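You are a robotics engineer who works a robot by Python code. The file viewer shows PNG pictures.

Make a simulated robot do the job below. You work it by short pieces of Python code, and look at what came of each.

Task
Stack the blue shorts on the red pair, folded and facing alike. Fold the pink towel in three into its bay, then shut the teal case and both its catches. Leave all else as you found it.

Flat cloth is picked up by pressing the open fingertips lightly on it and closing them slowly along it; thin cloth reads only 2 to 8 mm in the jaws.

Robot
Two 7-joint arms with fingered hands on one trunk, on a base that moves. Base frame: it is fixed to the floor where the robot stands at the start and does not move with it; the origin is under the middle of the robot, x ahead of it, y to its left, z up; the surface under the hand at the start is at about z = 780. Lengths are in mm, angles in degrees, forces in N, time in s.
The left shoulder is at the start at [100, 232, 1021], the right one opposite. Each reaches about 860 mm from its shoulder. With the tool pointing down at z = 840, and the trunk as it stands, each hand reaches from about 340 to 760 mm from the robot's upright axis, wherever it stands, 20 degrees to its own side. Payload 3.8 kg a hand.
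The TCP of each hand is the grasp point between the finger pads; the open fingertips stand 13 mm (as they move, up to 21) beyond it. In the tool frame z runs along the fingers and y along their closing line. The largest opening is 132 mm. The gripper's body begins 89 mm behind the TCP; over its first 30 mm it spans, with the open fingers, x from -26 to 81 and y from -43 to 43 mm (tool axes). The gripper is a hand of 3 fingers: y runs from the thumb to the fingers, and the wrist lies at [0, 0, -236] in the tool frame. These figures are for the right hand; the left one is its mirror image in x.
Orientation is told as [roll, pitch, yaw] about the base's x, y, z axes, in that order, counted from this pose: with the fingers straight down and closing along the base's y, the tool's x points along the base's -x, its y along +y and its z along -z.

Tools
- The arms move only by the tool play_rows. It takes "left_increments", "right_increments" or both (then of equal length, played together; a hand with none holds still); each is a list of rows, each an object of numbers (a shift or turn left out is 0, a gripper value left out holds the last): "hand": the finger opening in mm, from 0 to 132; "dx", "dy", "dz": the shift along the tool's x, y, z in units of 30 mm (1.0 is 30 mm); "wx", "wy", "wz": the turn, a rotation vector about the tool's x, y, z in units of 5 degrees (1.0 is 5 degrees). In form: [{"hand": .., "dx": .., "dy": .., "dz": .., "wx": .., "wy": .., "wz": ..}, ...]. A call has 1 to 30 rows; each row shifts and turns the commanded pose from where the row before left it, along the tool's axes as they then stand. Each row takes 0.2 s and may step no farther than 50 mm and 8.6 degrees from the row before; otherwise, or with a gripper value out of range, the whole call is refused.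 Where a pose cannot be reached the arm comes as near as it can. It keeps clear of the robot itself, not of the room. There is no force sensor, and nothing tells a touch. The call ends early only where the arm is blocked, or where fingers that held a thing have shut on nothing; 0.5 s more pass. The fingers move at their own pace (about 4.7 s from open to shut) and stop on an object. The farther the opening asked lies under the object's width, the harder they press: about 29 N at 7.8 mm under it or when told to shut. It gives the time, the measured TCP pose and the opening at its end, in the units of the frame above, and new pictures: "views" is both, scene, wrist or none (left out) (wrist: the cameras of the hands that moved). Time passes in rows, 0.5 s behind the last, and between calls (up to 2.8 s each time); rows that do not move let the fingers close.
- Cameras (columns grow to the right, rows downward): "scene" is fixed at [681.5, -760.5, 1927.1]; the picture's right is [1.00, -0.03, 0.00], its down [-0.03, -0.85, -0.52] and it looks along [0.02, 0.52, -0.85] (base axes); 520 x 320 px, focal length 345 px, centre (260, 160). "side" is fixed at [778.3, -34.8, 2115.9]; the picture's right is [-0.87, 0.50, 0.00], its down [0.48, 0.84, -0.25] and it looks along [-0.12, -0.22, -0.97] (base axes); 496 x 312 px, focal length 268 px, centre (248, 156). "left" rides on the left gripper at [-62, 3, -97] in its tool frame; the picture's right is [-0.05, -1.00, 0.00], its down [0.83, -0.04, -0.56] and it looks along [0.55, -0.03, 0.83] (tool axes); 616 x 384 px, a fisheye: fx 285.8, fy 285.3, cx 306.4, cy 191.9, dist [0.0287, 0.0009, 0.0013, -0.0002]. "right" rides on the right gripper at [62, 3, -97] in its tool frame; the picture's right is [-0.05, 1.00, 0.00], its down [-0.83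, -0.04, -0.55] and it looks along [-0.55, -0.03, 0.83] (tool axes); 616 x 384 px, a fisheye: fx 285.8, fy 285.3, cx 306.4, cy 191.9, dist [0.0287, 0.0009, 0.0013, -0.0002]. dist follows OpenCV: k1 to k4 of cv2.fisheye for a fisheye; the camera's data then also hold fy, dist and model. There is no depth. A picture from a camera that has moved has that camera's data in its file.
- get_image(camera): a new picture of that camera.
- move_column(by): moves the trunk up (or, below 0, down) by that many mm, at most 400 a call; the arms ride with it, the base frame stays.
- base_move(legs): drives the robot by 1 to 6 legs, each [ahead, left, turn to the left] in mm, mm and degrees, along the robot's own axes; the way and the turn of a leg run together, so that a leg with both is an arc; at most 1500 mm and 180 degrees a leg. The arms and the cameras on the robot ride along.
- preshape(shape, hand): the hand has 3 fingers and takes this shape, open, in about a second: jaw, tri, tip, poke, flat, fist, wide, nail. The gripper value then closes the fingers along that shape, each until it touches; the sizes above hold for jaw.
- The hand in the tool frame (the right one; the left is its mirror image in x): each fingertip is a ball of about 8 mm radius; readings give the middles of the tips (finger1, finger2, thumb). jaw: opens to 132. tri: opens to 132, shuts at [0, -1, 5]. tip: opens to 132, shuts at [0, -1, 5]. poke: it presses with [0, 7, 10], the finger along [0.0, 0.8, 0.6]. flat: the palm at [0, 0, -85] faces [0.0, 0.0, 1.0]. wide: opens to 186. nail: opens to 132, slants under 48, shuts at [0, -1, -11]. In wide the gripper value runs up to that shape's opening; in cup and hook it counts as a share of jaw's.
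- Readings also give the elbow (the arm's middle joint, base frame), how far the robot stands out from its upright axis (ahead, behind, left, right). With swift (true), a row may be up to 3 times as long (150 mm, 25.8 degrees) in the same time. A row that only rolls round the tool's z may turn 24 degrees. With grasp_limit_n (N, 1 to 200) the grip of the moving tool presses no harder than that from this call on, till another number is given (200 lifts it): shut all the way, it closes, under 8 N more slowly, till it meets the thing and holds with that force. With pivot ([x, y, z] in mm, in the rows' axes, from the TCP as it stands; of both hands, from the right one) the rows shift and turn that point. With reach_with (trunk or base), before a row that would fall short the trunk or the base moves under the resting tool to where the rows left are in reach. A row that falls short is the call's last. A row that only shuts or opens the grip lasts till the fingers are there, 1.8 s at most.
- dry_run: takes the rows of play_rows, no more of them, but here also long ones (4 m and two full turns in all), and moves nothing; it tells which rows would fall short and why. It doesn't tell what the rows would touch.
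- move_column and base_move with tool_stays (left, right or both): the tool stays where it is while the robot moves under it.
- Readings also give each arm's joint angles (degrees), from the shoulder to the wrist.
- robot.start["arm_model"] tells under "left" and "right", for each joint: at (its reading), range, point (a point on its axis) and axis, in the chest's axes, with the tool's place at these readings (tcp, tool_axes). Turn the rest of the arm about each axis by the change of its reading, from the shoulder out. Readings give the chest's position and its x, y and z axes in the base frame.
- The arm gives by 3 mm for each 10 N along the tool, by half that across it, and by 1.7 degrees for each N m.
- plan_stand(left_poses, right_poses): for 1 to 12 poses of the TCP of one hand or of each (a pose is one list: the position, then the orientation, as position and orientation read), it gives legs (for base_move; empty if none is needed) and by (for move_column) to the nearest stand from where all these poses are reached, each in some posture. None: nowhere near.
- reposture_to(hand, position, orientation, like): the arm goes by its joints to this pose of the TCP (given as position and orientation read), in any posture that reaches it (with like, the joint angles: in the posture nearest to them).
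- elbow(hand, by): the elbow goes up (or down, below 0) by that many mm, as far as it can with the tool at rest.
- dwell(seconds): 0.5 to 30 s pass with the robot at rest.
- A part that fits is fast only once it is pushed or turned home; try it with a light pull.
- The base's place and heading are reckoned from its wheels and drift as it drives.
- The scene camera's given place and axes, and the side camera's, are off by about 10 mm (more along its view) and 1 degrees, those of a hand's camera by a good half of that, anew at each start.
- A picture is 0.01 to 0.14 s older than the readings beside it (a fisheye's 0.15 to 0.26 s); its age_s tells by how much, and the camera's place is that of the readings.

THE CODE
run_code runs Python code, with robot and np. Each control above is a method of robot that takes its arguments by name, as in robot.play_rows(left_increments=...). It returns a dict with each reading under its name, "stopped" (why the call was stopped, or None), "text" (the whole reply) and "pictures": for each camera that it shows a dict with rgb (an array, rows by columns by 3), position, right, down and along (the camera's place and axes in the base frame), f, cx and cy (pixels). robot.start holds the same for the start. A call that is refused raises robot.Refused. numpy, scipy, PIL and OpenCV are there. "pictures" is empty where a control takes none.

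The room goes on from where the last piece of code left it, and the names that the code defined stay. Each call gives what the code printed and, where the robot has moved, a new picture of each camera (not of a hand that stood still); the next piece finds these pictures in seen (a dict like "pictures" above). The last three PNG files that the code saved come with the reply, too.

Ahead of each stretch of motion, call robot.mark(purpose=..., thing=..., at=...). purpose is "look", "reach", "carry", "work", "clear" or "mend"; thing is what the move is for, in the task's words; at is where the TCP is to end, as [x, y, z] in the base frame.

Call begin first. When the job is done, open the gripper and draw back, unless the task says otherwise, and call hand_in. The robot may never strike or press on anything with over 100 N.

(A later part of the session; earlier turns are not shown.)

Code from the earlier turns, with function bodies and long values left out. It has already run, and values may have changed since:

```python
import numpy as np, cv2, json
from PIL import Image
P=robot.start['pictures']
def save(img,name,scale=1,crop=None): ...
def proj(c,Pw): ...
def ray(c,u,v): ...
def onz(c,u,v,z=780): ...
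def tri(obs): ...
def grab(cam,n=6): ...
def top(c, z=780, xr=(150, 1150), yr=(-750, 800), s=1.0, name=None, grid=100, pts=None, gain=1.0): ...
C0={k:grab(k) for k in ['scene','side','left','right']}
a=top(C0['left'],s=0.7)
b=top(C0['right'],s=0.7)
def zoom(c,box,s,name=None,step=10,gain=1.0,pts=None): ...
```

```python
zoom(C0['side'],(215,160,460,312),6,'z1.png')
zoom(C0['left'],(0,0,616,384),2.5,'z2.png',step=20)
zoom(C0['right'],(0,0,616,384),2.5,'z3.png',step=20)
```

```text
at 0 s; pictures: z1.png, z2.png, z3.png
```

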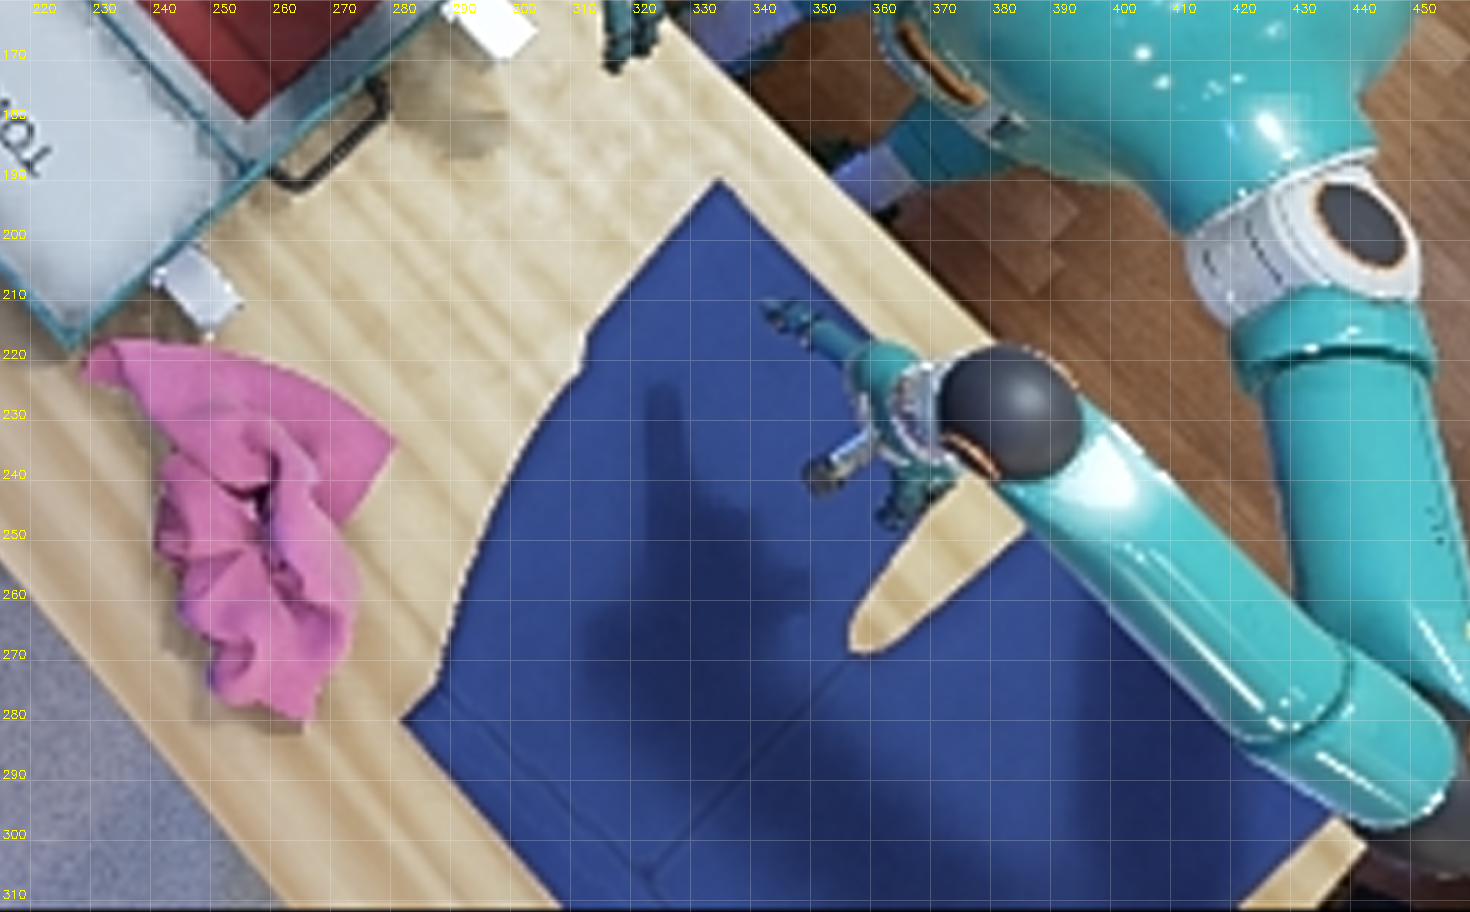

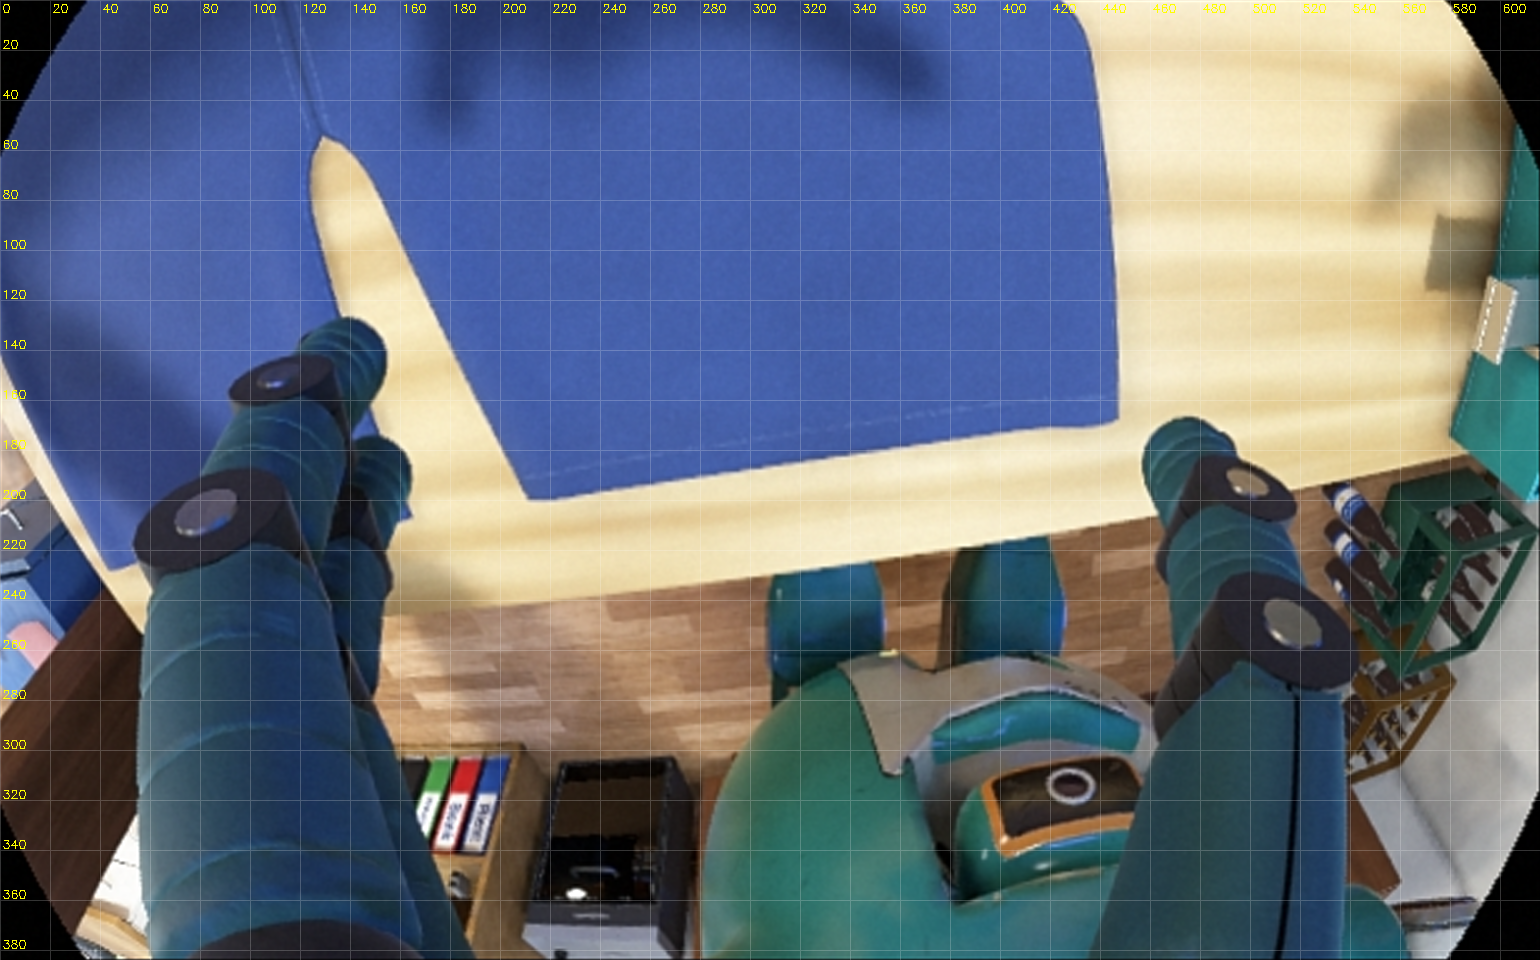

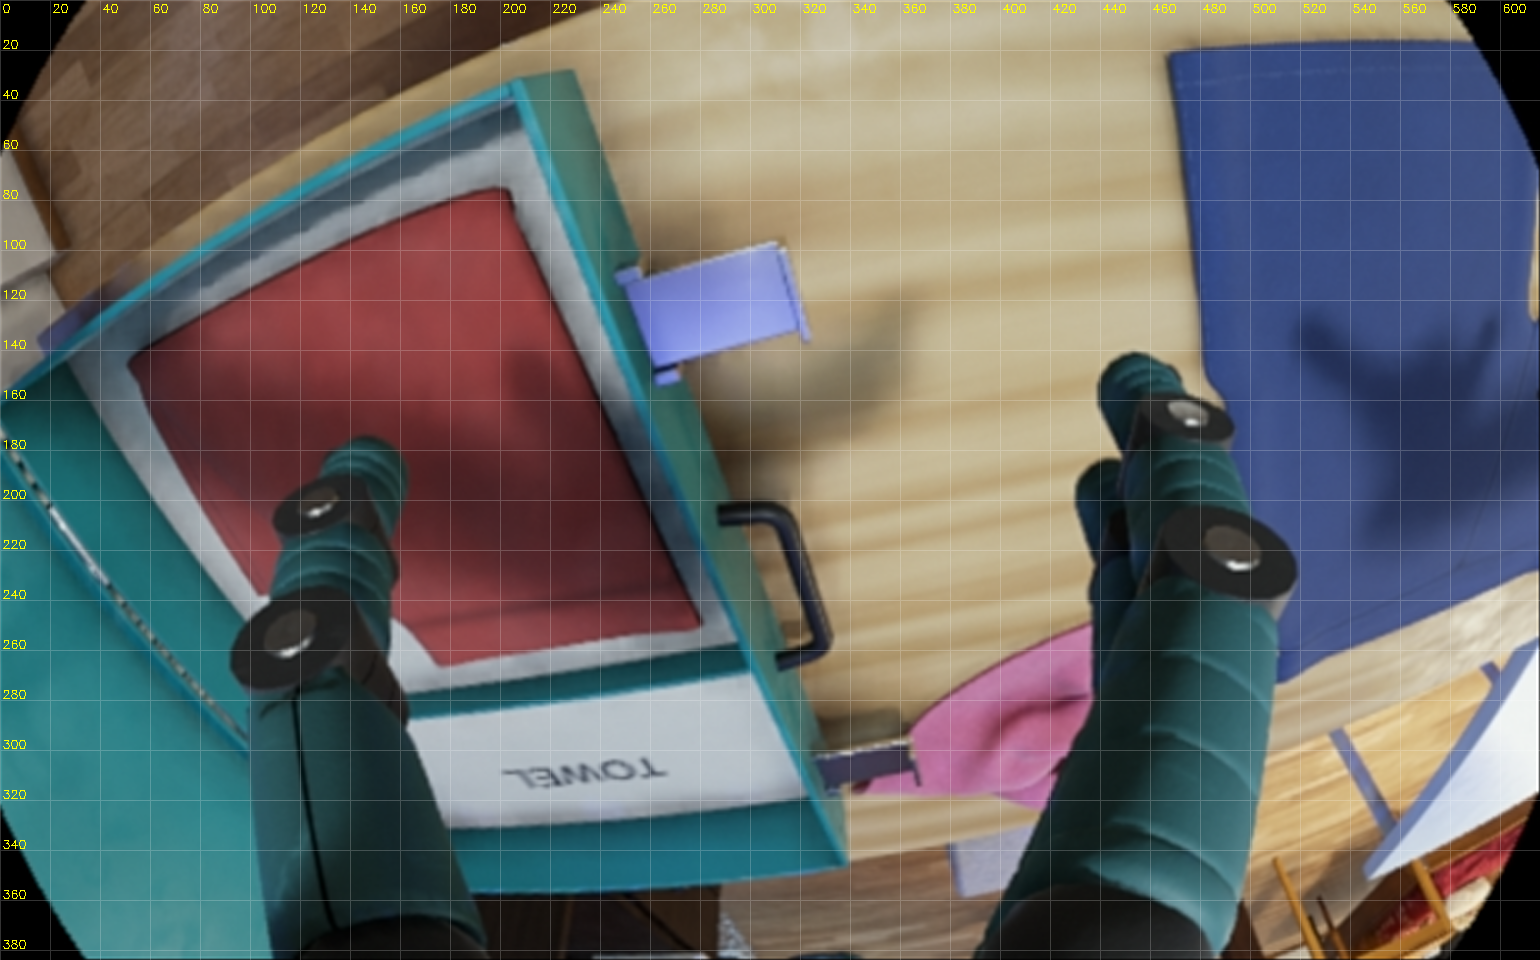

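```python
from scipy.spatial.transform import Rotation as Rot
from scipy.optimize import least_squares
R0=np.diag([-1.,1,-1])
def rpy2R(o): return Rot.from_euler('xyz',o,degrees=True).as_matrix()@R0
def R2rpy(R): return Rot.from_matrix(R@R0.T).as_euler('xyz',degrees=True)
S=robot.start
obs={
'crotch':{'scene':(198.9,85.3),'side':(357,268.3),'left':(129.2,54.4)},
'RhemO':{'side':(334.8,189.8),'left':(447.2,167.6),'right':(468,21.6)},
'RhemI':{'scene':(158.1,98.9),'left':(211.6,200)},
'LhemI':{'scene':(156.7,87.4),'left':(164.8,207.2)},
'LhemO':{'scene':(150.4,47),'left':(43.2,228)},
'Rwaist':{'scene':(272.9,103.1),'side':(281.7,280)},
'wbC':{'scene':(248.6,74.7),'side':(323,306)},
'towelA':{'scene':(249.6,137.1),'side':(281.3,233.5)},
'redW1':{'scene':(245.2,198.2),'side':(256.3,180.2),'right':(280.8,250.8)},
'redW2':{'scene':(256.8,249.3),'side':(231.8,152.2),'right':(176.4,266.8)},
'redF1':{'scene':(170.6,215.5),'side':(294.3,144.8),'right':(203.6,75.2)},
'caseFN':{'scene':(155.2,201.6),'side':(306.5,144.2),'right':(207.2,32)},
'caseFF':{'scene':(302.1,166.2),'side':(226.8,218.5),'right':(339.2,346.4)},
'caseFNb':{'right':(229.6,28),'left':(580,174)},
'lidFo':{'scene':(401.7,272.4),'side':(126.3,109.5)},
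'lidFi':{'scene':(396.3,258),'side':(130.8,114.5)},
'divF':{'scene':(250.1,185.5),'side':(256.7,188.7),'right':(300.8,268.8)},
}
def tips(r,h):
    R=rpy2R(r[h+'_orientation']); return np.array(r[h+'_position'])+np.array(r[h+'_fingertips'])@R.T
TL=tips(S,'left'); TR=tips(S,'right')
for k in ['scene','side','left','right']: print(k,proj(C0[k],TL).round(1).tolist(),proj(C0[k],TR).round(1).tolist())
known=[('scene',TL[2],(177.4,103.9),1.2),('scene',TR[2],(165.2,184.2),1.2),('side',TL[2],(343.8,212.3),1.5)]
cams=['scene','side','left','right']
def adj(c,p):
    c=dict(c); Rr=Rot.from_rotvec(np.radians(p[3:6])).as_matrix()
    c['position']=np.asarray(c['position'])+p[:3]
    for k in('right','down','along'): c[k]=Rr@np.asarray(c[k])
    return c
names=list(obs)
X0=np.array([tri([(C0[k],*uv) for k,uv in obs[n].items()])[0] for n in names])
flat=['crotch','RhemO','RhemI','LhemI','LhemO','Rwaist','wbC','towelA']
def res(p):
    cs={k:adj(C0[k],p[6*i:6*i+6]) for i,k in enumerate(cams)}; zt=p[24]; X=p[25:].reshape(-1,3); r=[]
    for i,k in enumerate(cams):
        sp,sr=(8,0.8) if i<2 else (4,0.5)
        r+=list(p[6*i:6*i+3]/sp)+list(p[6*i+3:6*i+6]/sr)
    for n,x in zip(names,X):
        for k,uv in obs[n].items(): r+=list((proj(cs[k],x)-uv)/(0.5 if k in('scene','side') else 1.0))
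        if n in flat: r.append((x[2]-zt-3)/1.5)
    r.append((X[names.index('caseFNb')][2]-zt)/1.5)
    r.append((X[names.index('caseFN')][2]-X[names.index('caseFF')][2])/1)
    r.append((zt-780)/6)
    for k,x,uv,s in known: r+=list((proj(cs[k],x)-uv)/s)
    return np.array(r)
sol=least_squares(res,np.r_[np.zeros(24),780,X0.ravel()],loss='soft_l1')
p=sol.x; print('cost',sol.cost,'zt',p[24]); 
for i,k in enumerate(cams): print(k,p[6*i:6*i+6].round(2))
CAL={k:p[6*i:6*i+6] for i,k in enumerate(cams)}
C1={k:adj(C0[k],CAL[k]) for k in cams}
PT=dict(zip(names,p[25:].reshape(-1,3)))
for n in names: print(n,PT[n].round(1),{k:(proj(C1[k],PT[n])-uv).round(1).tolist() for k,uv in obs[n].items()})
```

```text
scene [[184.3, 69.9], [178.2, 70.1], [177.4, 98.8]] [[165.7, 140.7], [172.9, 140.3], [164.3, 180.2]]
side [[358.3, 241.6], [363.0, 238.5], [340.3, 208.1]] [[318.4, 164.8], [313.8, 167.6], [297.5, 137.7]]
left [[141.1, 152.2], [153.0, 196.8], [466.7, 190.9]] [[654.5, 233.2], [670.1, 209.3], [701.9, 218.6]]
right [[686.4, 170.5], [694.4, 152.0], [640.6, 158.9]] [[476.3, 148.2], [465.8, 194.0], [148.3, 187.3]]
cost 20.379817324425115 zt 785.888515909742
scene [ 2.01 -6.59 -1.66  0.76  0.47 -0.58]
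side [-0.85 -3.24 -1.29 -0.86 -0.24 -0.04]
left [-2.2   1.09 -2.34 -0.17 -0.05  0.04]
right [-1.91  5.47 12.78  0.08 -0.4   0.21]
crotch [443.8 355.  788.5] {'scene': [0.1, -0.4], 'side': [-0.1, -0.4], 'left': [-0.1, 0.0]}
RhemO [328.1   7.8 789.4] {'side': [-0.1, -0.0], 'left': [-0.2, -0.1], 'right': [-0.1, -0.2]}
RhemI [269.1 281.2 788.6] {'scene': [0.2, -0.2], 'left': [0.2, 0.2]}
LhemI [254.6 347.8 788.9] {'scene': [0.0, 0.2], 'left': [-0.1, 0.1]}
LhemO [190.8 622.9 789.1] {'scene': [-0.1, -0.2], 'left': [0.3, -0.3]}
Rwaist [769.9 228.8 789.2] {'scene': [0.0, 0.4], 'side': [0.1, 0.2]}
wbC [667.7 408.7 788.8] {'scene': [-0.2, -0.1], 'side': [-0.2, 0.1]}
towelA [664.8  54.2 789. ] {'scene': [0.0, 0.1], 'side': [0.1, 0.0]}
redW1 [ 641.6 -223.1  799. ] {'scene': [-0.2, 0.0], 'side': [-0.1, 0.4], 'right': [-0.2, 0.1]}
redW2 [ 677.9 -410.7  800.4] {'scene': [0.1, -0.4], 'side': [-0.3, 0.3], 'right': [-2.0, -0.7]}
redF1 [ 381.7 -280.5  804.2] {'scene': [0.2, -0.0], 'side': [0.3, 0.9], 'right': [-0.6, -0.2]}
caseFN [ 337.7 -251.   856.1] {'scene': [0.1, 0.4], 'side': [0.5, -0.9], 'right': [0.5, 0.3]}
caseFF [ 852.2 -132.1  855.9] {'scene': [-0.0, 0.0], 'side': [-0.1, -0.3], 'right': [0.5, 0.3]}
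caseFNb [ 336.6 -250.1  785.8] {'right': [0.0, 0.0], 'left': [0.0, 0.1]}
lidFo [ 957.5 -609.6 1245. ] {'scene': [0.1, -0.0], 'side': [0.3, -0.1]}
lidFi [ 952.3 -582.4 1248.1] {'scene': [-0.1, 0.0], 'side': [-0.2, 0.0]}
divF [ 661.2 -186.5  819.4] {'scene': [-0.1, 0.9], 'side': [-0.1, -0.3], 'right': [4.9, 0.4]}
at 0 s; pictures: none, as the robot has not moved
```

```python
tipobs={'right':[(455.5,157),(445,198),(146.6,191.4)],'left':[(137.8,143.8),(149.3,190),(474.3,184.3)]}
obs['divF'].pop('right')
def res2(q):
    p=q[6:]; off={'left':q[0:3],'right':q[3:6]}
    cs={k:adj(C0[k],p[6*i:6*i+6]) for i,k in enumerate(cams)}; zt=p[24]; X=p[25:].reshape(-1,3); r=list(q[:6]/2.2)
    for h,T in(('left',TL),('right',TR)):
        r+=list(((proj(cs[h],T)-np.array(tipobs[h]))/1.5).ravel())
        cs[h]=dict(cs[h]); cs[h]['position']=cs[h]['position']+off[h]
    for i,k in enumerate(cams):
        sp,sr=(8,0.8) if i<2 else (5,0.6)
        r+=list(p[6*i:6*i+3]/sp)+list(p[6*i+3:6*i+6]/sr)
    for n,x in zip(names,X):
        for k,uv in obs[n].items(): r+=list((proj(cs[k],x)-uv)/(0.5 if k in('scene','side') else 1.0))
        if n in flat: r.append((x[2]-zt-3)/1.5)
    r.append((X[names.index('caseFNb')][2]-zt)/1.5)
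    r.append((X[names.index('caseFN')][2]-X[names.index('caseFF')][2])/1)
    r.append((zt-780)/6)
    for (k,x,uv,s),h in zip(known,['left','right','left']): r+=list((proj(cs[k],x+off[h])-uv)/s)
    return np.array(r)
sol=least_squares(res2,np.r_[np.zeros(30),780,X0.ravel()],loss='soft_l1')
q=sol.x;p=q[6:]; print('cost',sol.cost,'zt',p[24],'off',q[:6].round(1))
CAL={k:p[6*i:6*i+6] for i,k in enumerate(cams)}
for k in cams: print(k,CAL[k].round(2))
# hand-camera corrections in the tool frame
HC={}
for h in('left','right'):
    R=rpy2R(S[h+'_orientation']); HC[h]=(R.T@CAL[h][:3],R.T@CAL[h][3:])
    C=adj(C0[h],CAL[h]); print(h,(proj(C,tips(S,h))-tipobs[h]).round(1).tolist())
def toolR_from_cam(h,c):
    Rc0=np.stack([C0[h]['right'],C0[h]['down'],C0[h]['along']],1); M=rpy2R(S[h+'_orientation']).T@Rc0
    Rc=np.stack([c['right'],c['down'],c['along']],1); return Rc@np.linalg.inv(M)
def cal(k,c):
    if k in('scene','side'): return adj(c,CAL[k])
    R=toolR_from_cam(k,c); return adj(c,np.r_[R@HC[k][0],R@HC[k][1]])
def G(k,n=5): return cal(k,grab(k,n))
C1={k:cal(k,C0[k]) for k in cams}
PT=dict(zip(names,p[25:].reshape(-1,3)))
for n in names: print(n,PT[n].round(1))
d=PT['caseFF']-PT['caseFN']; print('case ang',np.degrees(np.arctan2(d[1],d[0])),np.linalg.norm(d))
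for uv in [(135.6,45.7),(270.7,21.9),(380,262)]: print(onz(C1['scene'],*uv,p[24]).round(0))
for uv in [(150.5,175.3),(328,164),(380,217),(442.5,300.7)]: print(onz(C1['side'],*uv,p[24]).round(0))
```

```text
cost 15.591117254684647 zt 782.8142602470728 off [-0.7  0.4 -1.7  0.5  0.   1.7]
scene [ 2.16 -4.68 -1.68  0.7   0.54 -0.47]
side [-0.43 -2.01 -3.25 -0.82 -0.11  0.1 ]
left [-5.66  1.15 -2.39 -0.06 -0.18  0.07]
right [-7.89  6.07  5.42  0.1  -0.75  0.3 ]
left [[-0.2, -0.4], [0.3, 0.5], [0.0, 0.1]]
right [[-0.6, -1.3], [0.6, 0.7], [0.1, 0.1]]
crotch [439.9 357.1 785.4]
RhemO [324.2   7.9 785.8]
RhemI [264.8 282.6 785.6]
LhemI [250.2 349.5 785.9]
LhemO [185.7 625.7 786. ]
Rwaist [766.8 231.3 786.1]
wbC [664.  411.3 785.7]
towelA [661.9  56.3 785.9]
redW1 [ 638.9 -221.5  794.8]
redW2 [ 675.8 -409.1  796. ]
redF1 [ 378.2 -279.   800.2]
caseFN [ 334.1 -249.5  852.7]
caseFF [ 850.1 -129.9  852.6]
caseFNb [ 333.2 -248.7  782.9]
lidFo [ 957.4 -607.3 1242.1]
lidFi [ 952.1 -580.1 1245.3]
divF [ 659.4 -182.7  819.6]
case ang 13.04992333042725 529.6997100722522
[110. 641. 783.]
[788. 791. 783.]
[1078. -465.  783.]
[1088. -512.  783.]
[ 278. -116.  783.]
[209. 226. 783.]
[188. 657. 783.]
at 0 s; pictures: none, as the robot has not moved
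```

```python
TH=13.0; RT=Rot.from_euler('z',TH,degrees=True).as_matrix()
def W(u,v,z): return RT@np.array([u,v,z],float)
def T(p): return RT.T@np.asarray(p,float)
ZT=782.0
def topT(c,z=785,ur=(200,1000),vr=(-780,640),s=1.0,name=None,grid=50,pts=None,gain=1.0,alpha=0.25):
    us=np.arange(ur[0],ur[1],1/s); vs=np.arange(vr[1],vr[0],-1/s)
    U,V=np.meshgrid(us,vs); Wp=np.stack([U,V,np.full_like(U,z)],-1)@RT.T
    uv=proj(c,Wp).astype(np.float32)
    im=cv2.remap(c['rgb'],uv[...,0],uv[...,1],cv2.INTER_CUBIC)
    im=np.clip(im.astype(np.float32)*gain,0,255).astype(np.uint8)
    if grid:
        ov=im.copy()
        gx=np.arange(np.ceil(ur[0]/grid)*grid,ur[1],grid); gy=np.arange(np.ceil(vr[0]/grid)*grid,vr[1],grid)
        for x in gx: u=int(round((x-ur[0])*s)); cv2.line(ov,(u,0),(u,im.shape[0]),(255,255,255),1)
        for y in gy: v=int(round((vr[1]-y)*s)); cv2.line(ov,(0,v),(im.shape[1],v),(255,255,255),1)
        im=cv2.addWeighted(ov,alpha,im,1-alpha,0)
        for x in gx: u=int(round((x-ur[0])*s)); cv2.putText(im,str(int(x)),(u+2,12),0,0.42,(255,255,0),1)
        for y in gy: v=int(round((vr[1]-y)*s)); cv2.putText(im,str(int(y)),(2,v-2),0,0.42,(255,255,0),1)
    if pts is not None:
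        for p in pts: cv2.circle(im,(int(round((p[0]-ur[0])*s)),int(round((vr[1]-p[1])*s))),3,(0,255,0),-1)
    if name: Image.fromarray(im).save(name)
    return im
def hs(ims,name):
    h=max(i.shape[0] for i in ims); Image.fromarray(np.hstack([np.pad(i,((0,h-i.shape[0]),(0,4),(0,0))) for i in ims])).save(name)
for n in names: print(n,T(PT[n]).round(1))
hs([topT(C1['scene']),topT(C1['side'])],'z1.png')
hs([topT(C1[k],z=795,ur=(250,680),vr=(-730,-280),s=1.6,gain=1.3) for k in('scene','side','right')],'z2.png')
hs([topT(C1[k],z=790,ur=(600,940),vr=(-340,60),s=2.2,gain=1.0) for k in('scene','side')],'z3.png')
```

```text
crotch [509.  249.  785.4]
RhemO [317.7 -65.2 785.8]
RhemI [321.6 215.7 785.6]
LhemI [322.4 284.3 785.9]
LhemO [321.7 567.9 786. ]
Rwaist [799.2  52.9 786.1]
wbC [739.5 251.4 785.7]
towelA [657.6 -94.  785.9]
redW1 [ 572.7 -359.5  794.8]
redW2 [ 566.5 -550.6  796. ]
redF1 [ 305.7 -356.9  800.2]
caseFN [ 269.4 -318.2  852.7]
caseFF [ 799.1 -317.7  852.6]
caseFNb [ 268.8 -317.2  782.9]
lidFo [ 796.3 -807.1 1242.1]
lidFi [ 797.2 -779.4 1245.3]
divF [ 601.4 -326.3  819.6]
at 0 s; pictures: z1.png, z3.png
```

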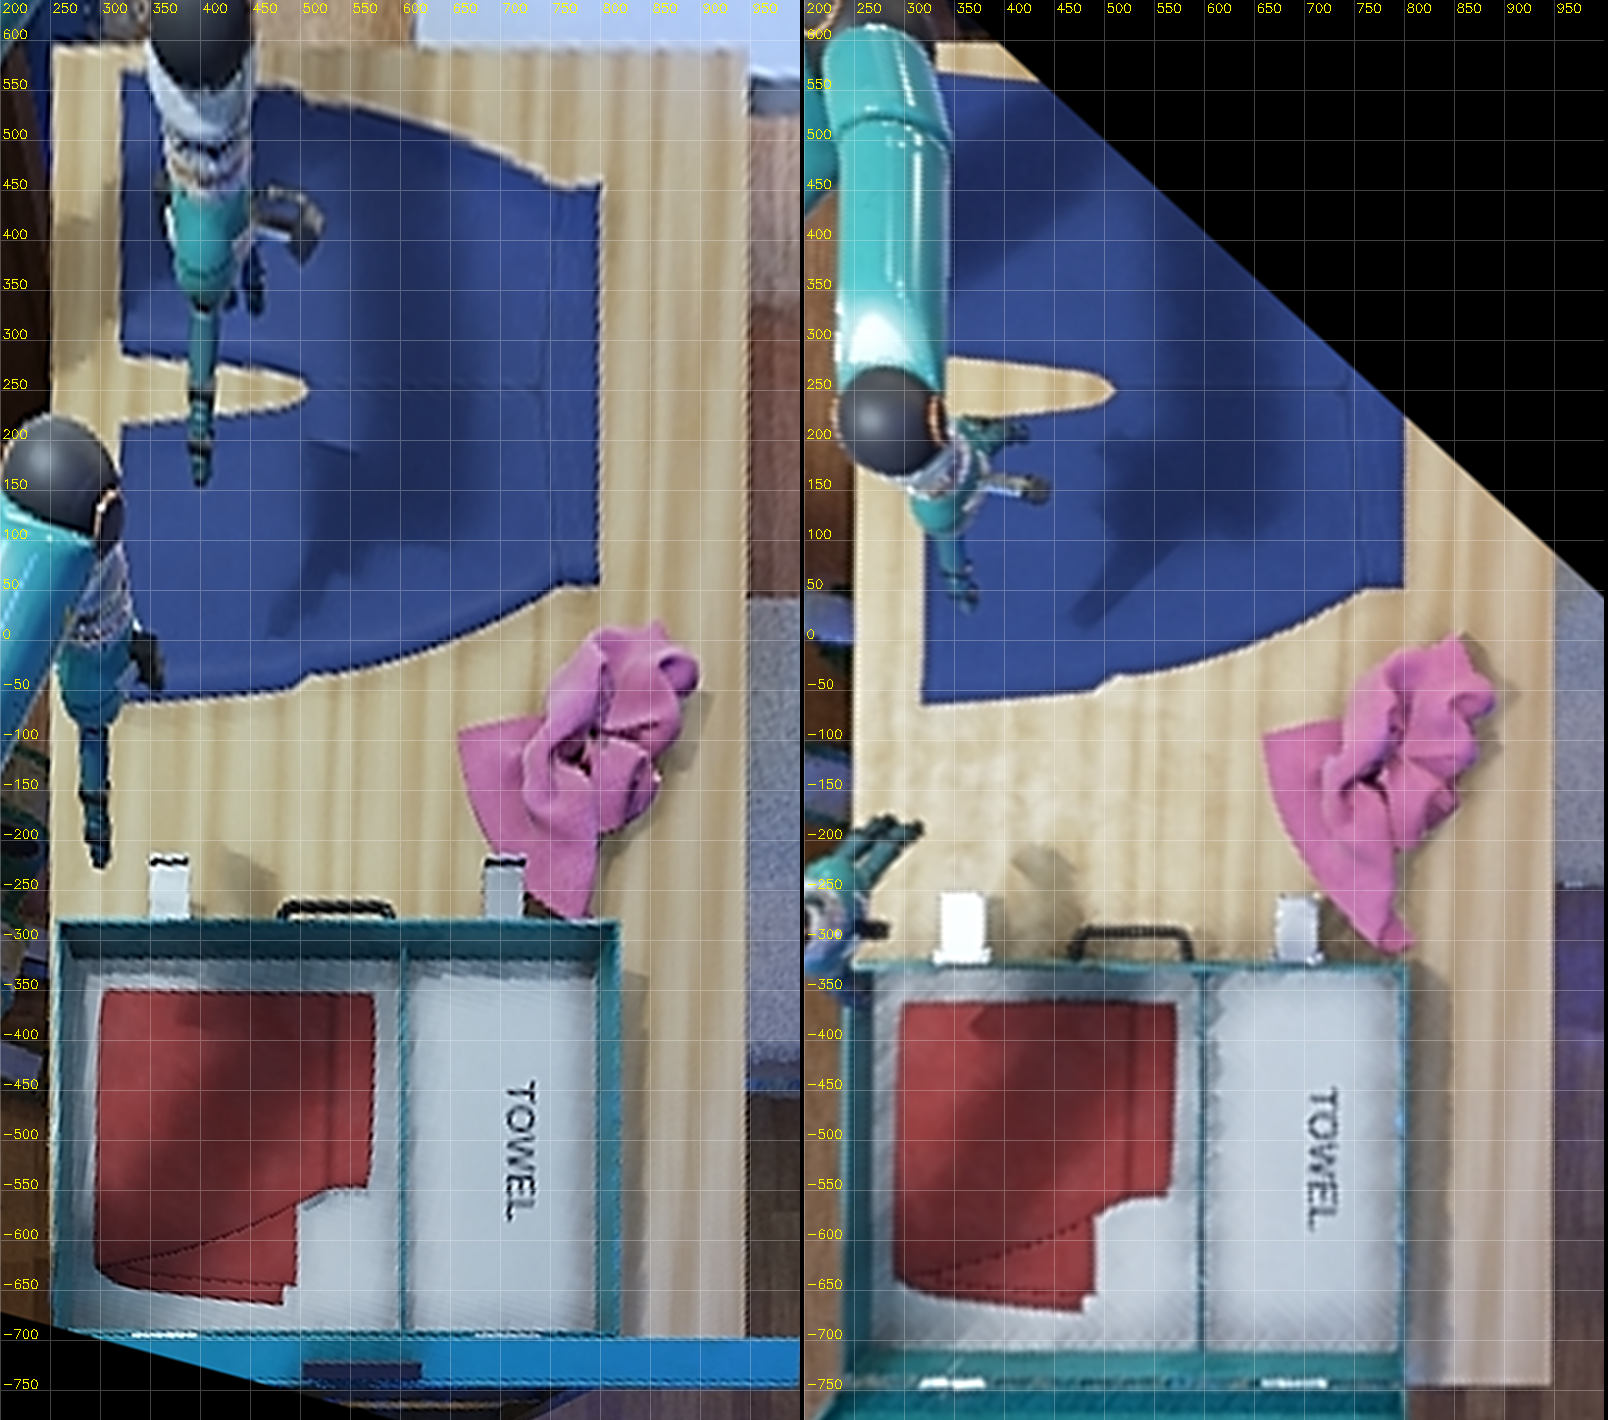

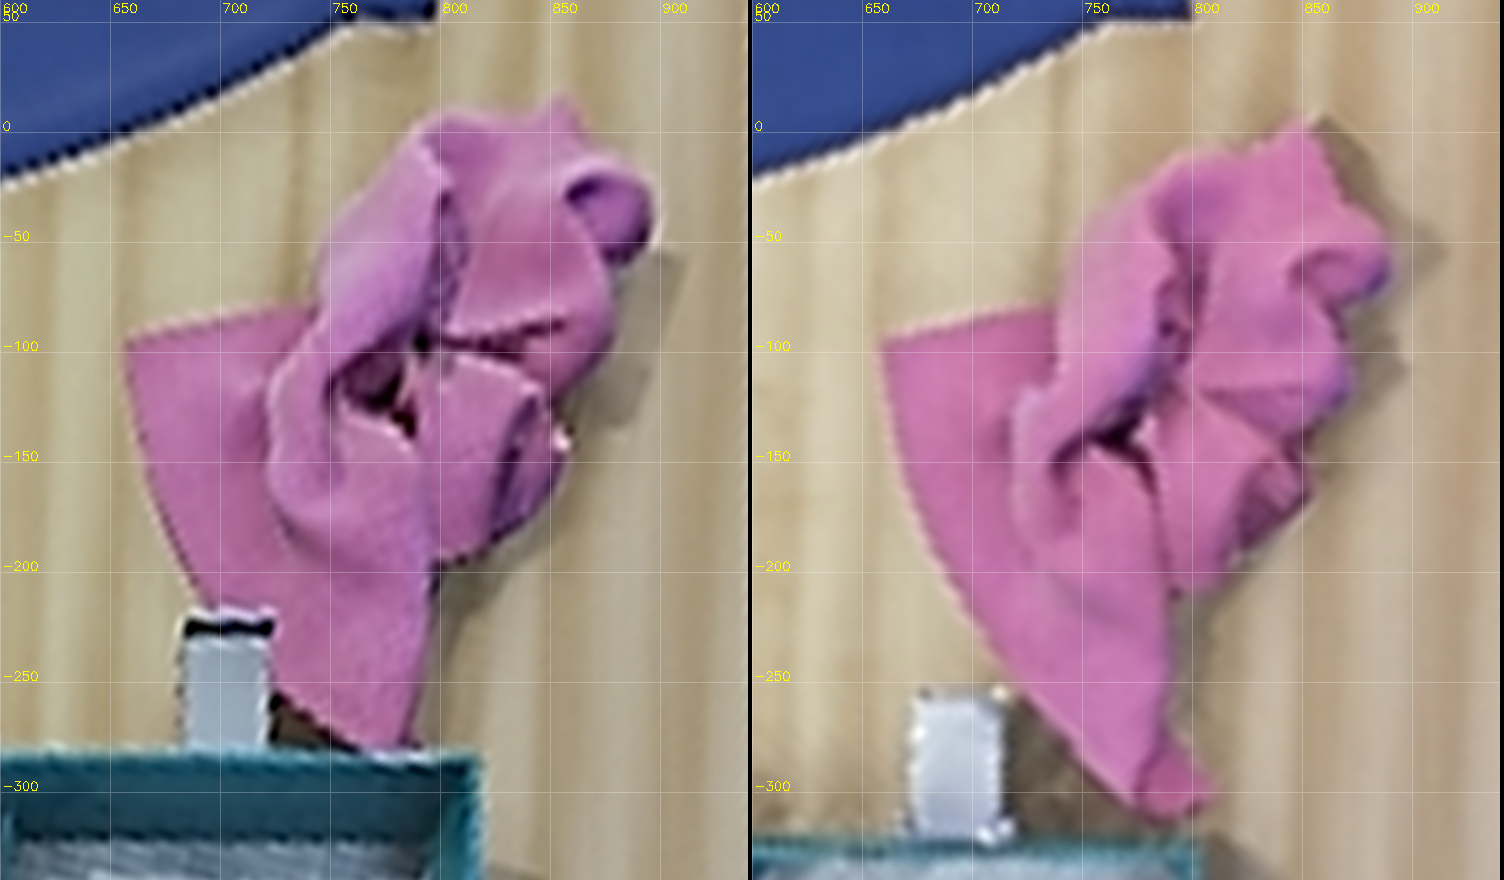

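View /workdir/runs/start0/z2.png

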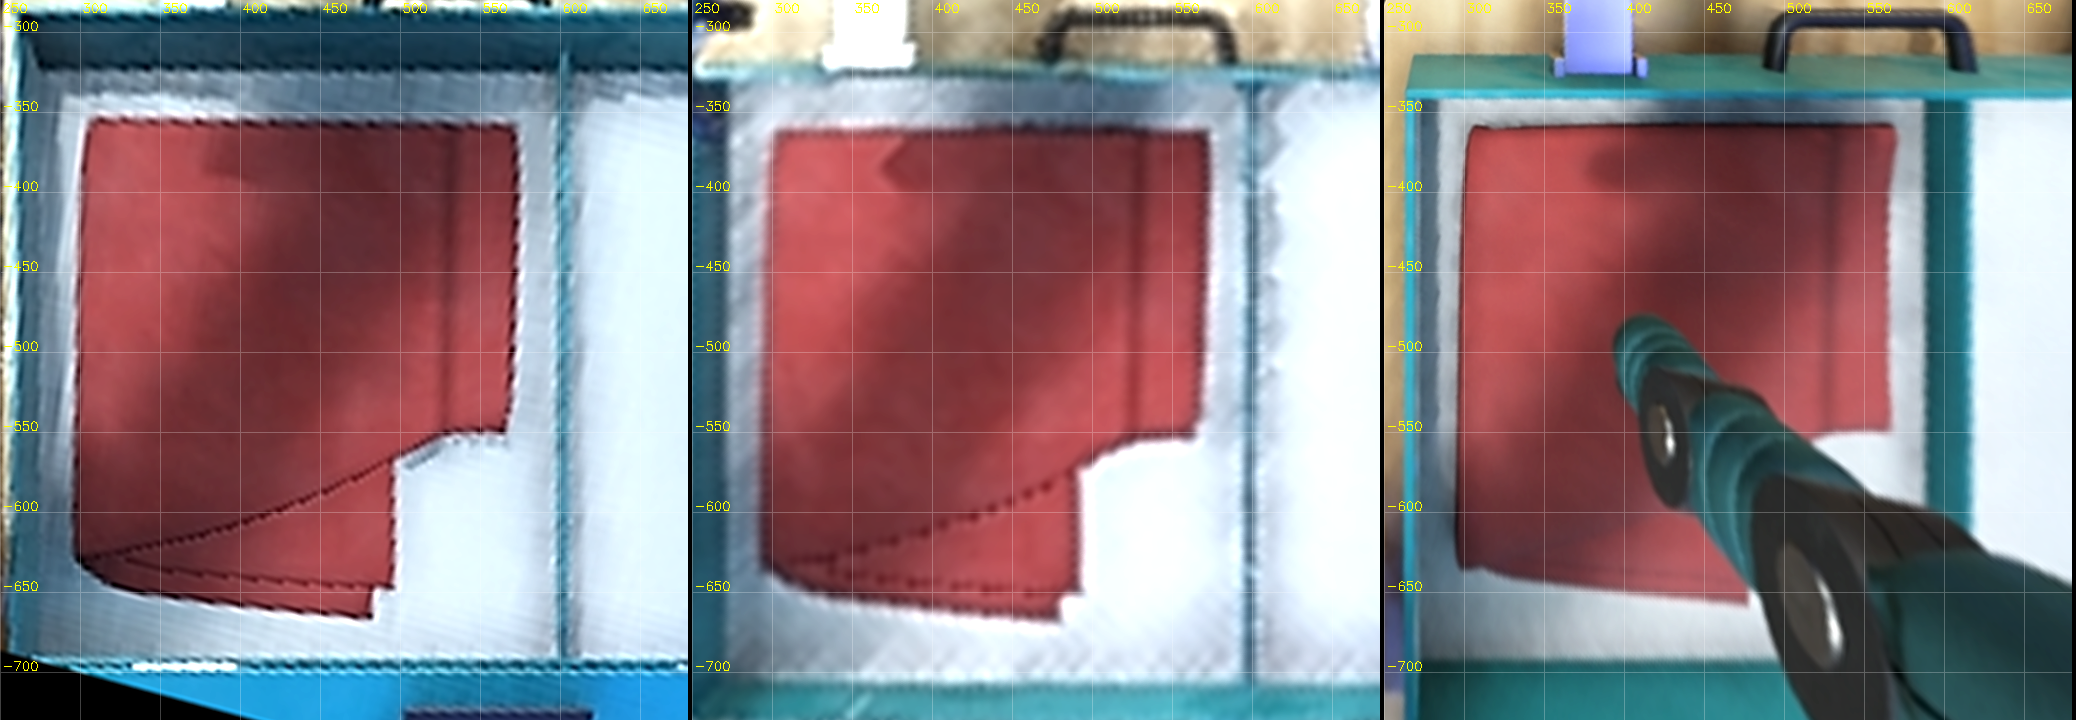

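```python
hs([topT(C1[k],z=0,ur=(-900,1300),vr=(-1600,1300),s=0.4,grid=200,gain=1.4) for k in('side','scene')],'z1.png')
topT(C1['left'],z=0,ur=(-1200,600),vr=(-1600,1500),s=0.4,grid=200,name='z2.png')
hs([zoom(C1['scene'],(0,0,200,320),3.5,gain=1.5,step=20),zoom(C1['side'],(250,0,496,312),3.5,gain=1.5,step=20)],'z3.png')
r=robot.dry_run(left_increments=[{'dx':-10}])
print(r)
```

```text
{'stopped': None, 'text': 'left hand would fall short: row 1 (row 1: the arm is stretched; short by 10.0 mm and 0.0 degrees; no clear posture reaches the last pose from here; it does with the base 100.0 mm ahead and 0.0 to the left; it does with the tool turned by [0.0, -15.0, 0.0] degrees about the base axes; with reach_with the robot looks for a place from which the rows are in reach)\nleft fingertips at the last pose, as now bent (base frame): [[716.0, 247.0, 961.0], [692.0, 247.0, 961.0], [704.0, 98.0, 962.0]]', 'left hand would fall short': 'row 1 (row 1: the arm is stretched; short by 10.0 mm and 0.0 degrees; no clear posture reaches the last pose from here; it does with the base 100.0 mm ahead and 0.0 to the left; it does with the tool turned by [0.0, -15.0, 0.0] degrees about the base axes; with reach_with the robot looks for a place from which the rows are in reach)', 'left fingertips at the last pose, as now bent (base frame)': [[716.0, 247.0, 961.0], [692.0, 247.0, 961.0], [704.0, 98.0, 962.0]], 'pictures': {}}
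at 0 s; pictures: scene, side, z1.png, z2.png, z3.png
```

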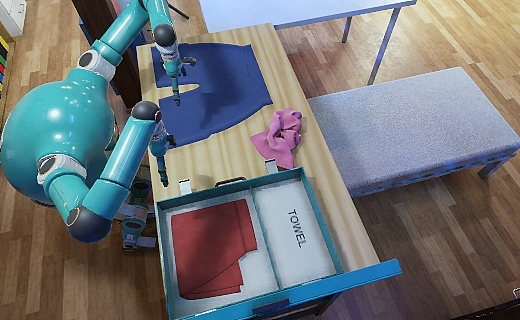

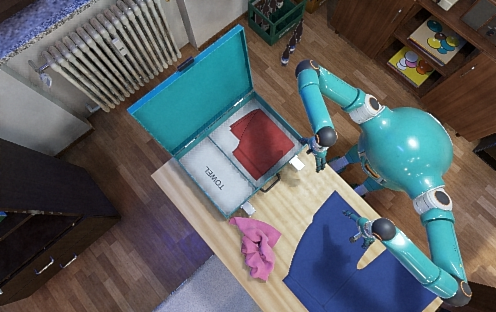

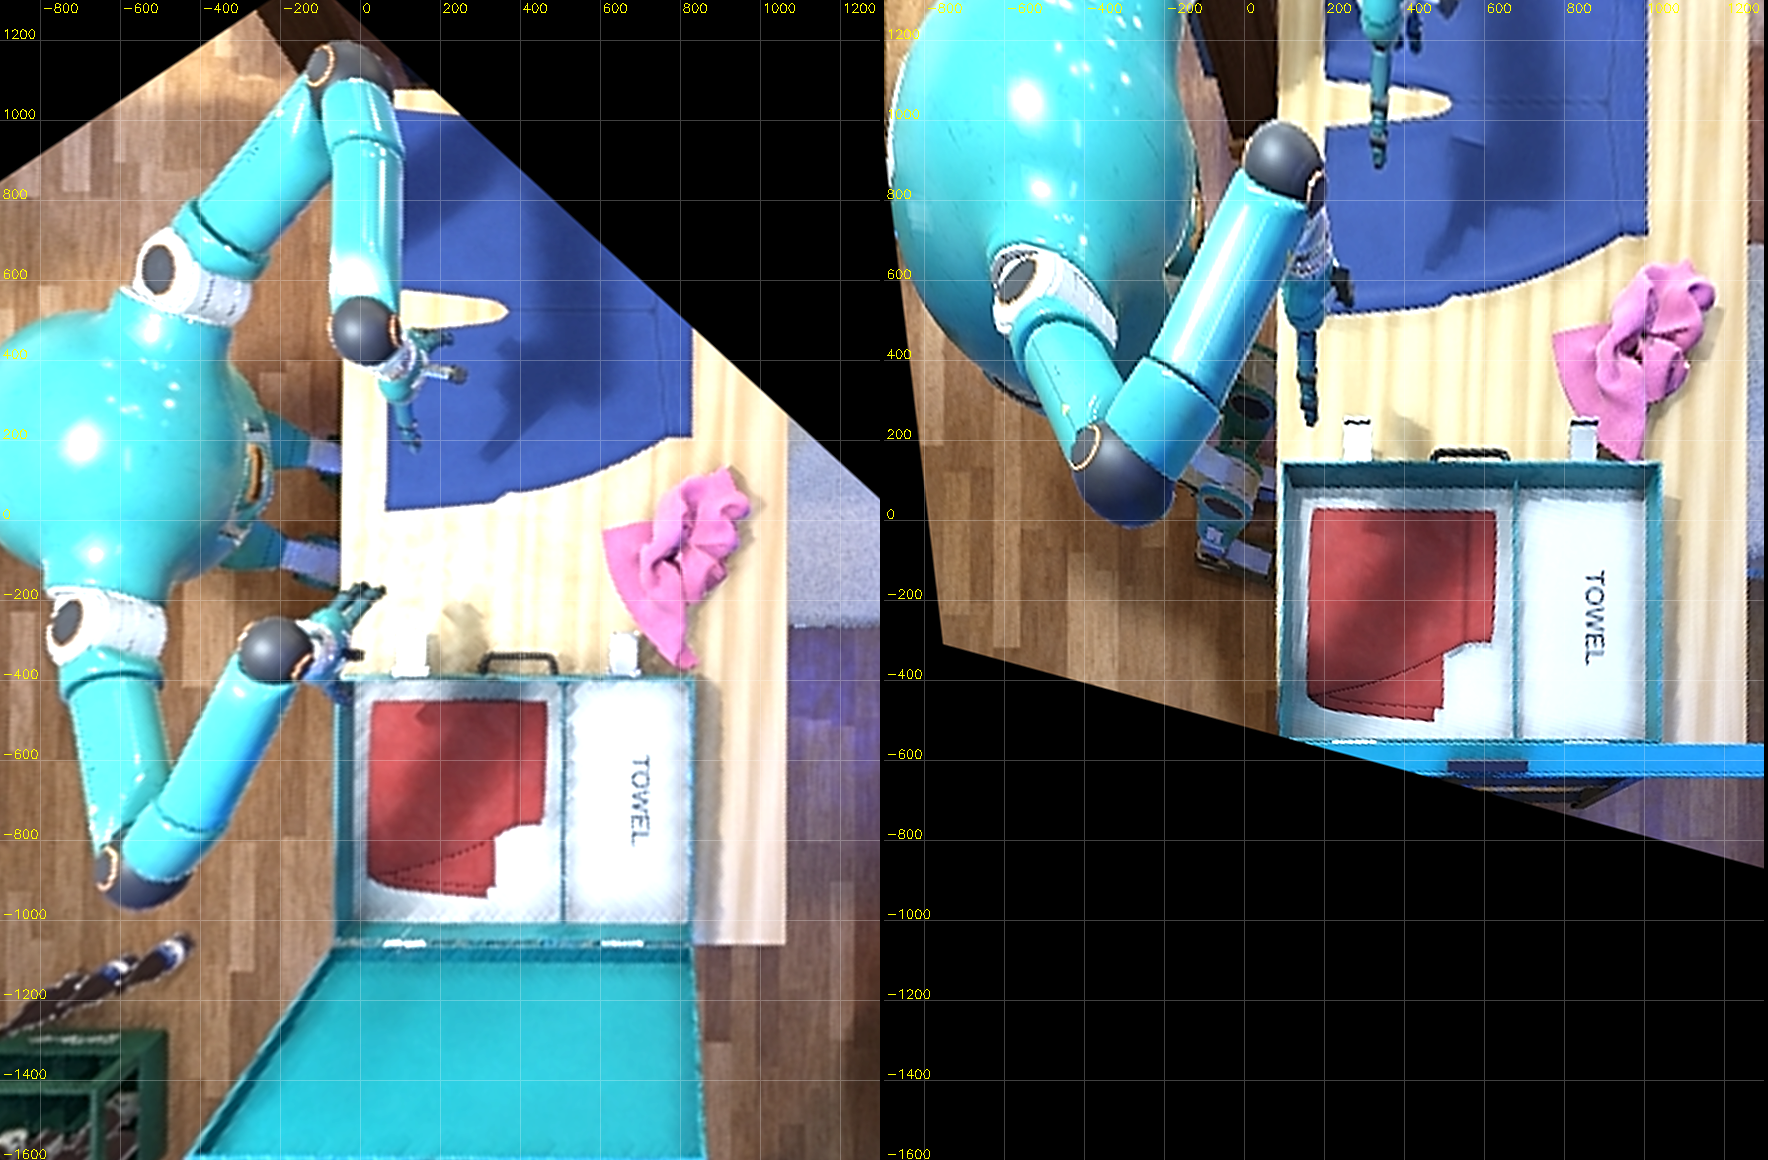

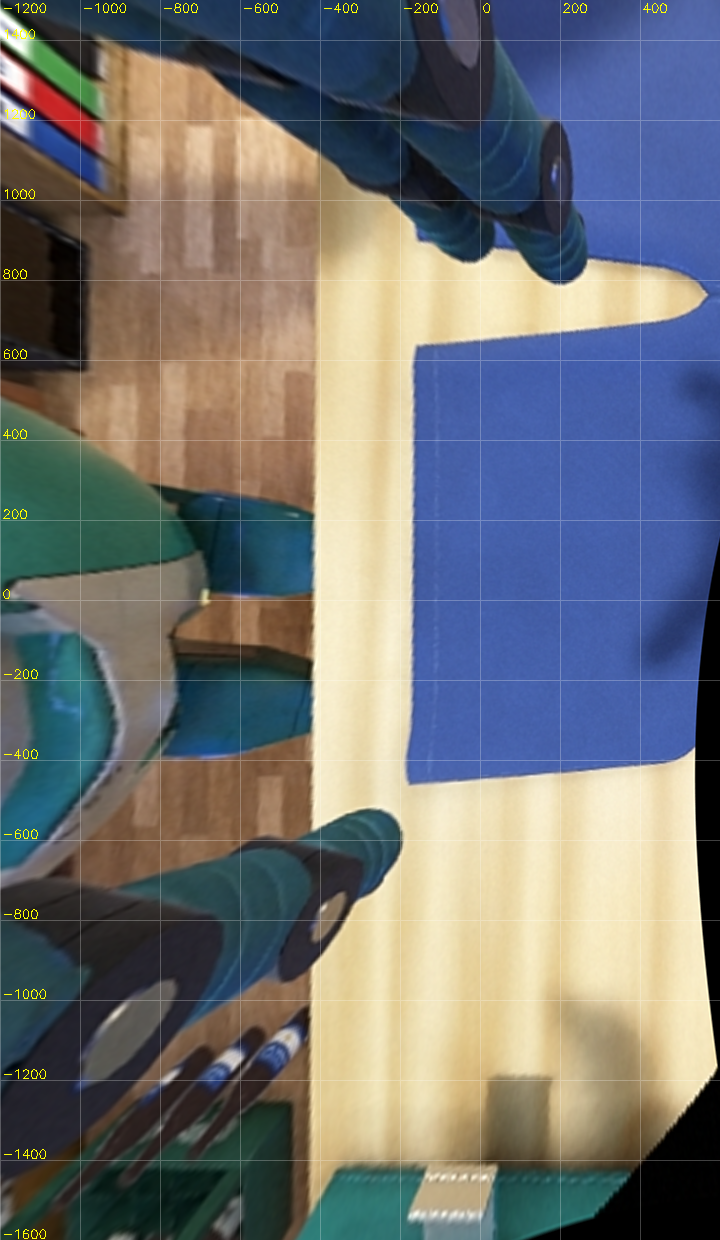

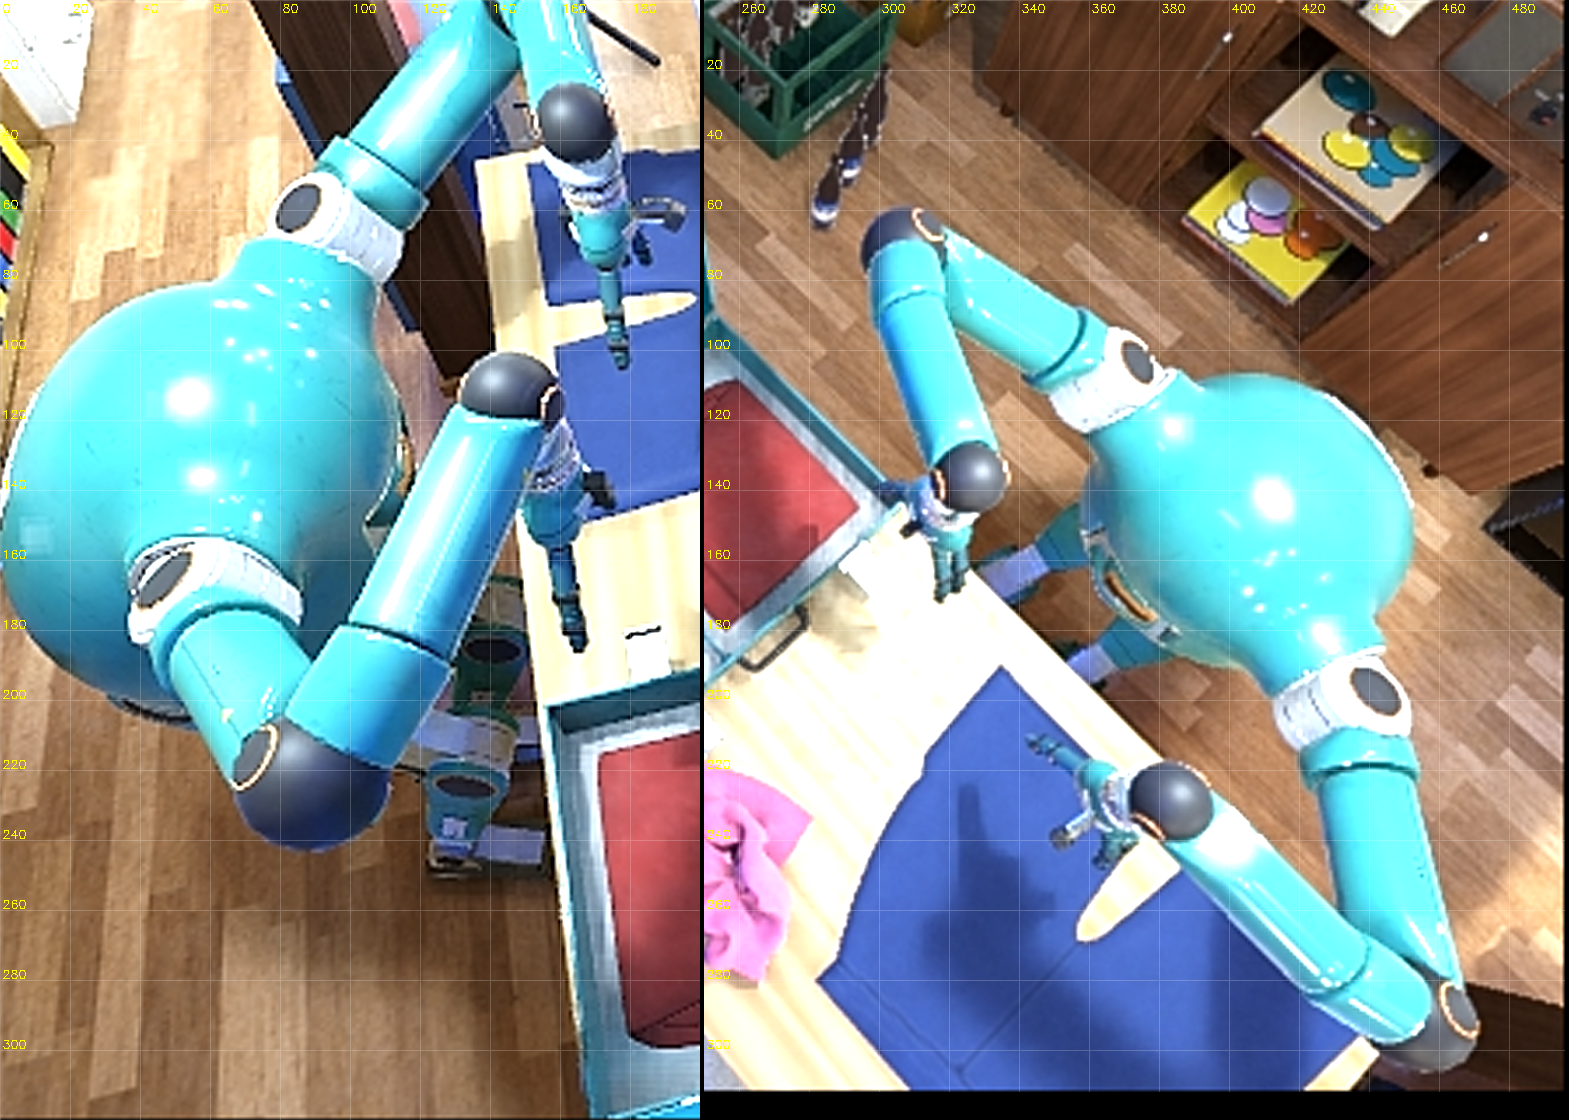

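```python
hs([zoom(C1['side'],(330,120,420,215),8,gain=1.5),zoom(C1['scene'],(80,90,165,260),5,gain=1.8)],'z1.png')
zoom(C1['left'],(270,190,500,384),5,'z2.png',gain=1.2)
zoom(C1['right'],(220,70,400,340),5,'z3.png',gain=1.2)
def pose(u,v,z,o=(0,0,13)): return list(map(float,W(u,v,z)))+list(o)
for u in (700,780,850,950):
    r=robot.plan_stand(left_poses=[pose(u,200,795)],right_poses=[pose(u,-200,795)]); print(u,r['text'])
```

```text
700 legs: [[225.0, 0.0, 0.0]]
by: 100.0
780 legs: [[225.0, 75.0, 0.0], [0.0, 0.0, 15.0]]
by: 100.0
850 legs: [[225.0, 150.0, 0.0], [0.0, 0.0, 15.0]]
by: 100.0
950 legs: None
by: None
at 0 s; pictures: scene, side, z1.png, z2.png, z3.png
```

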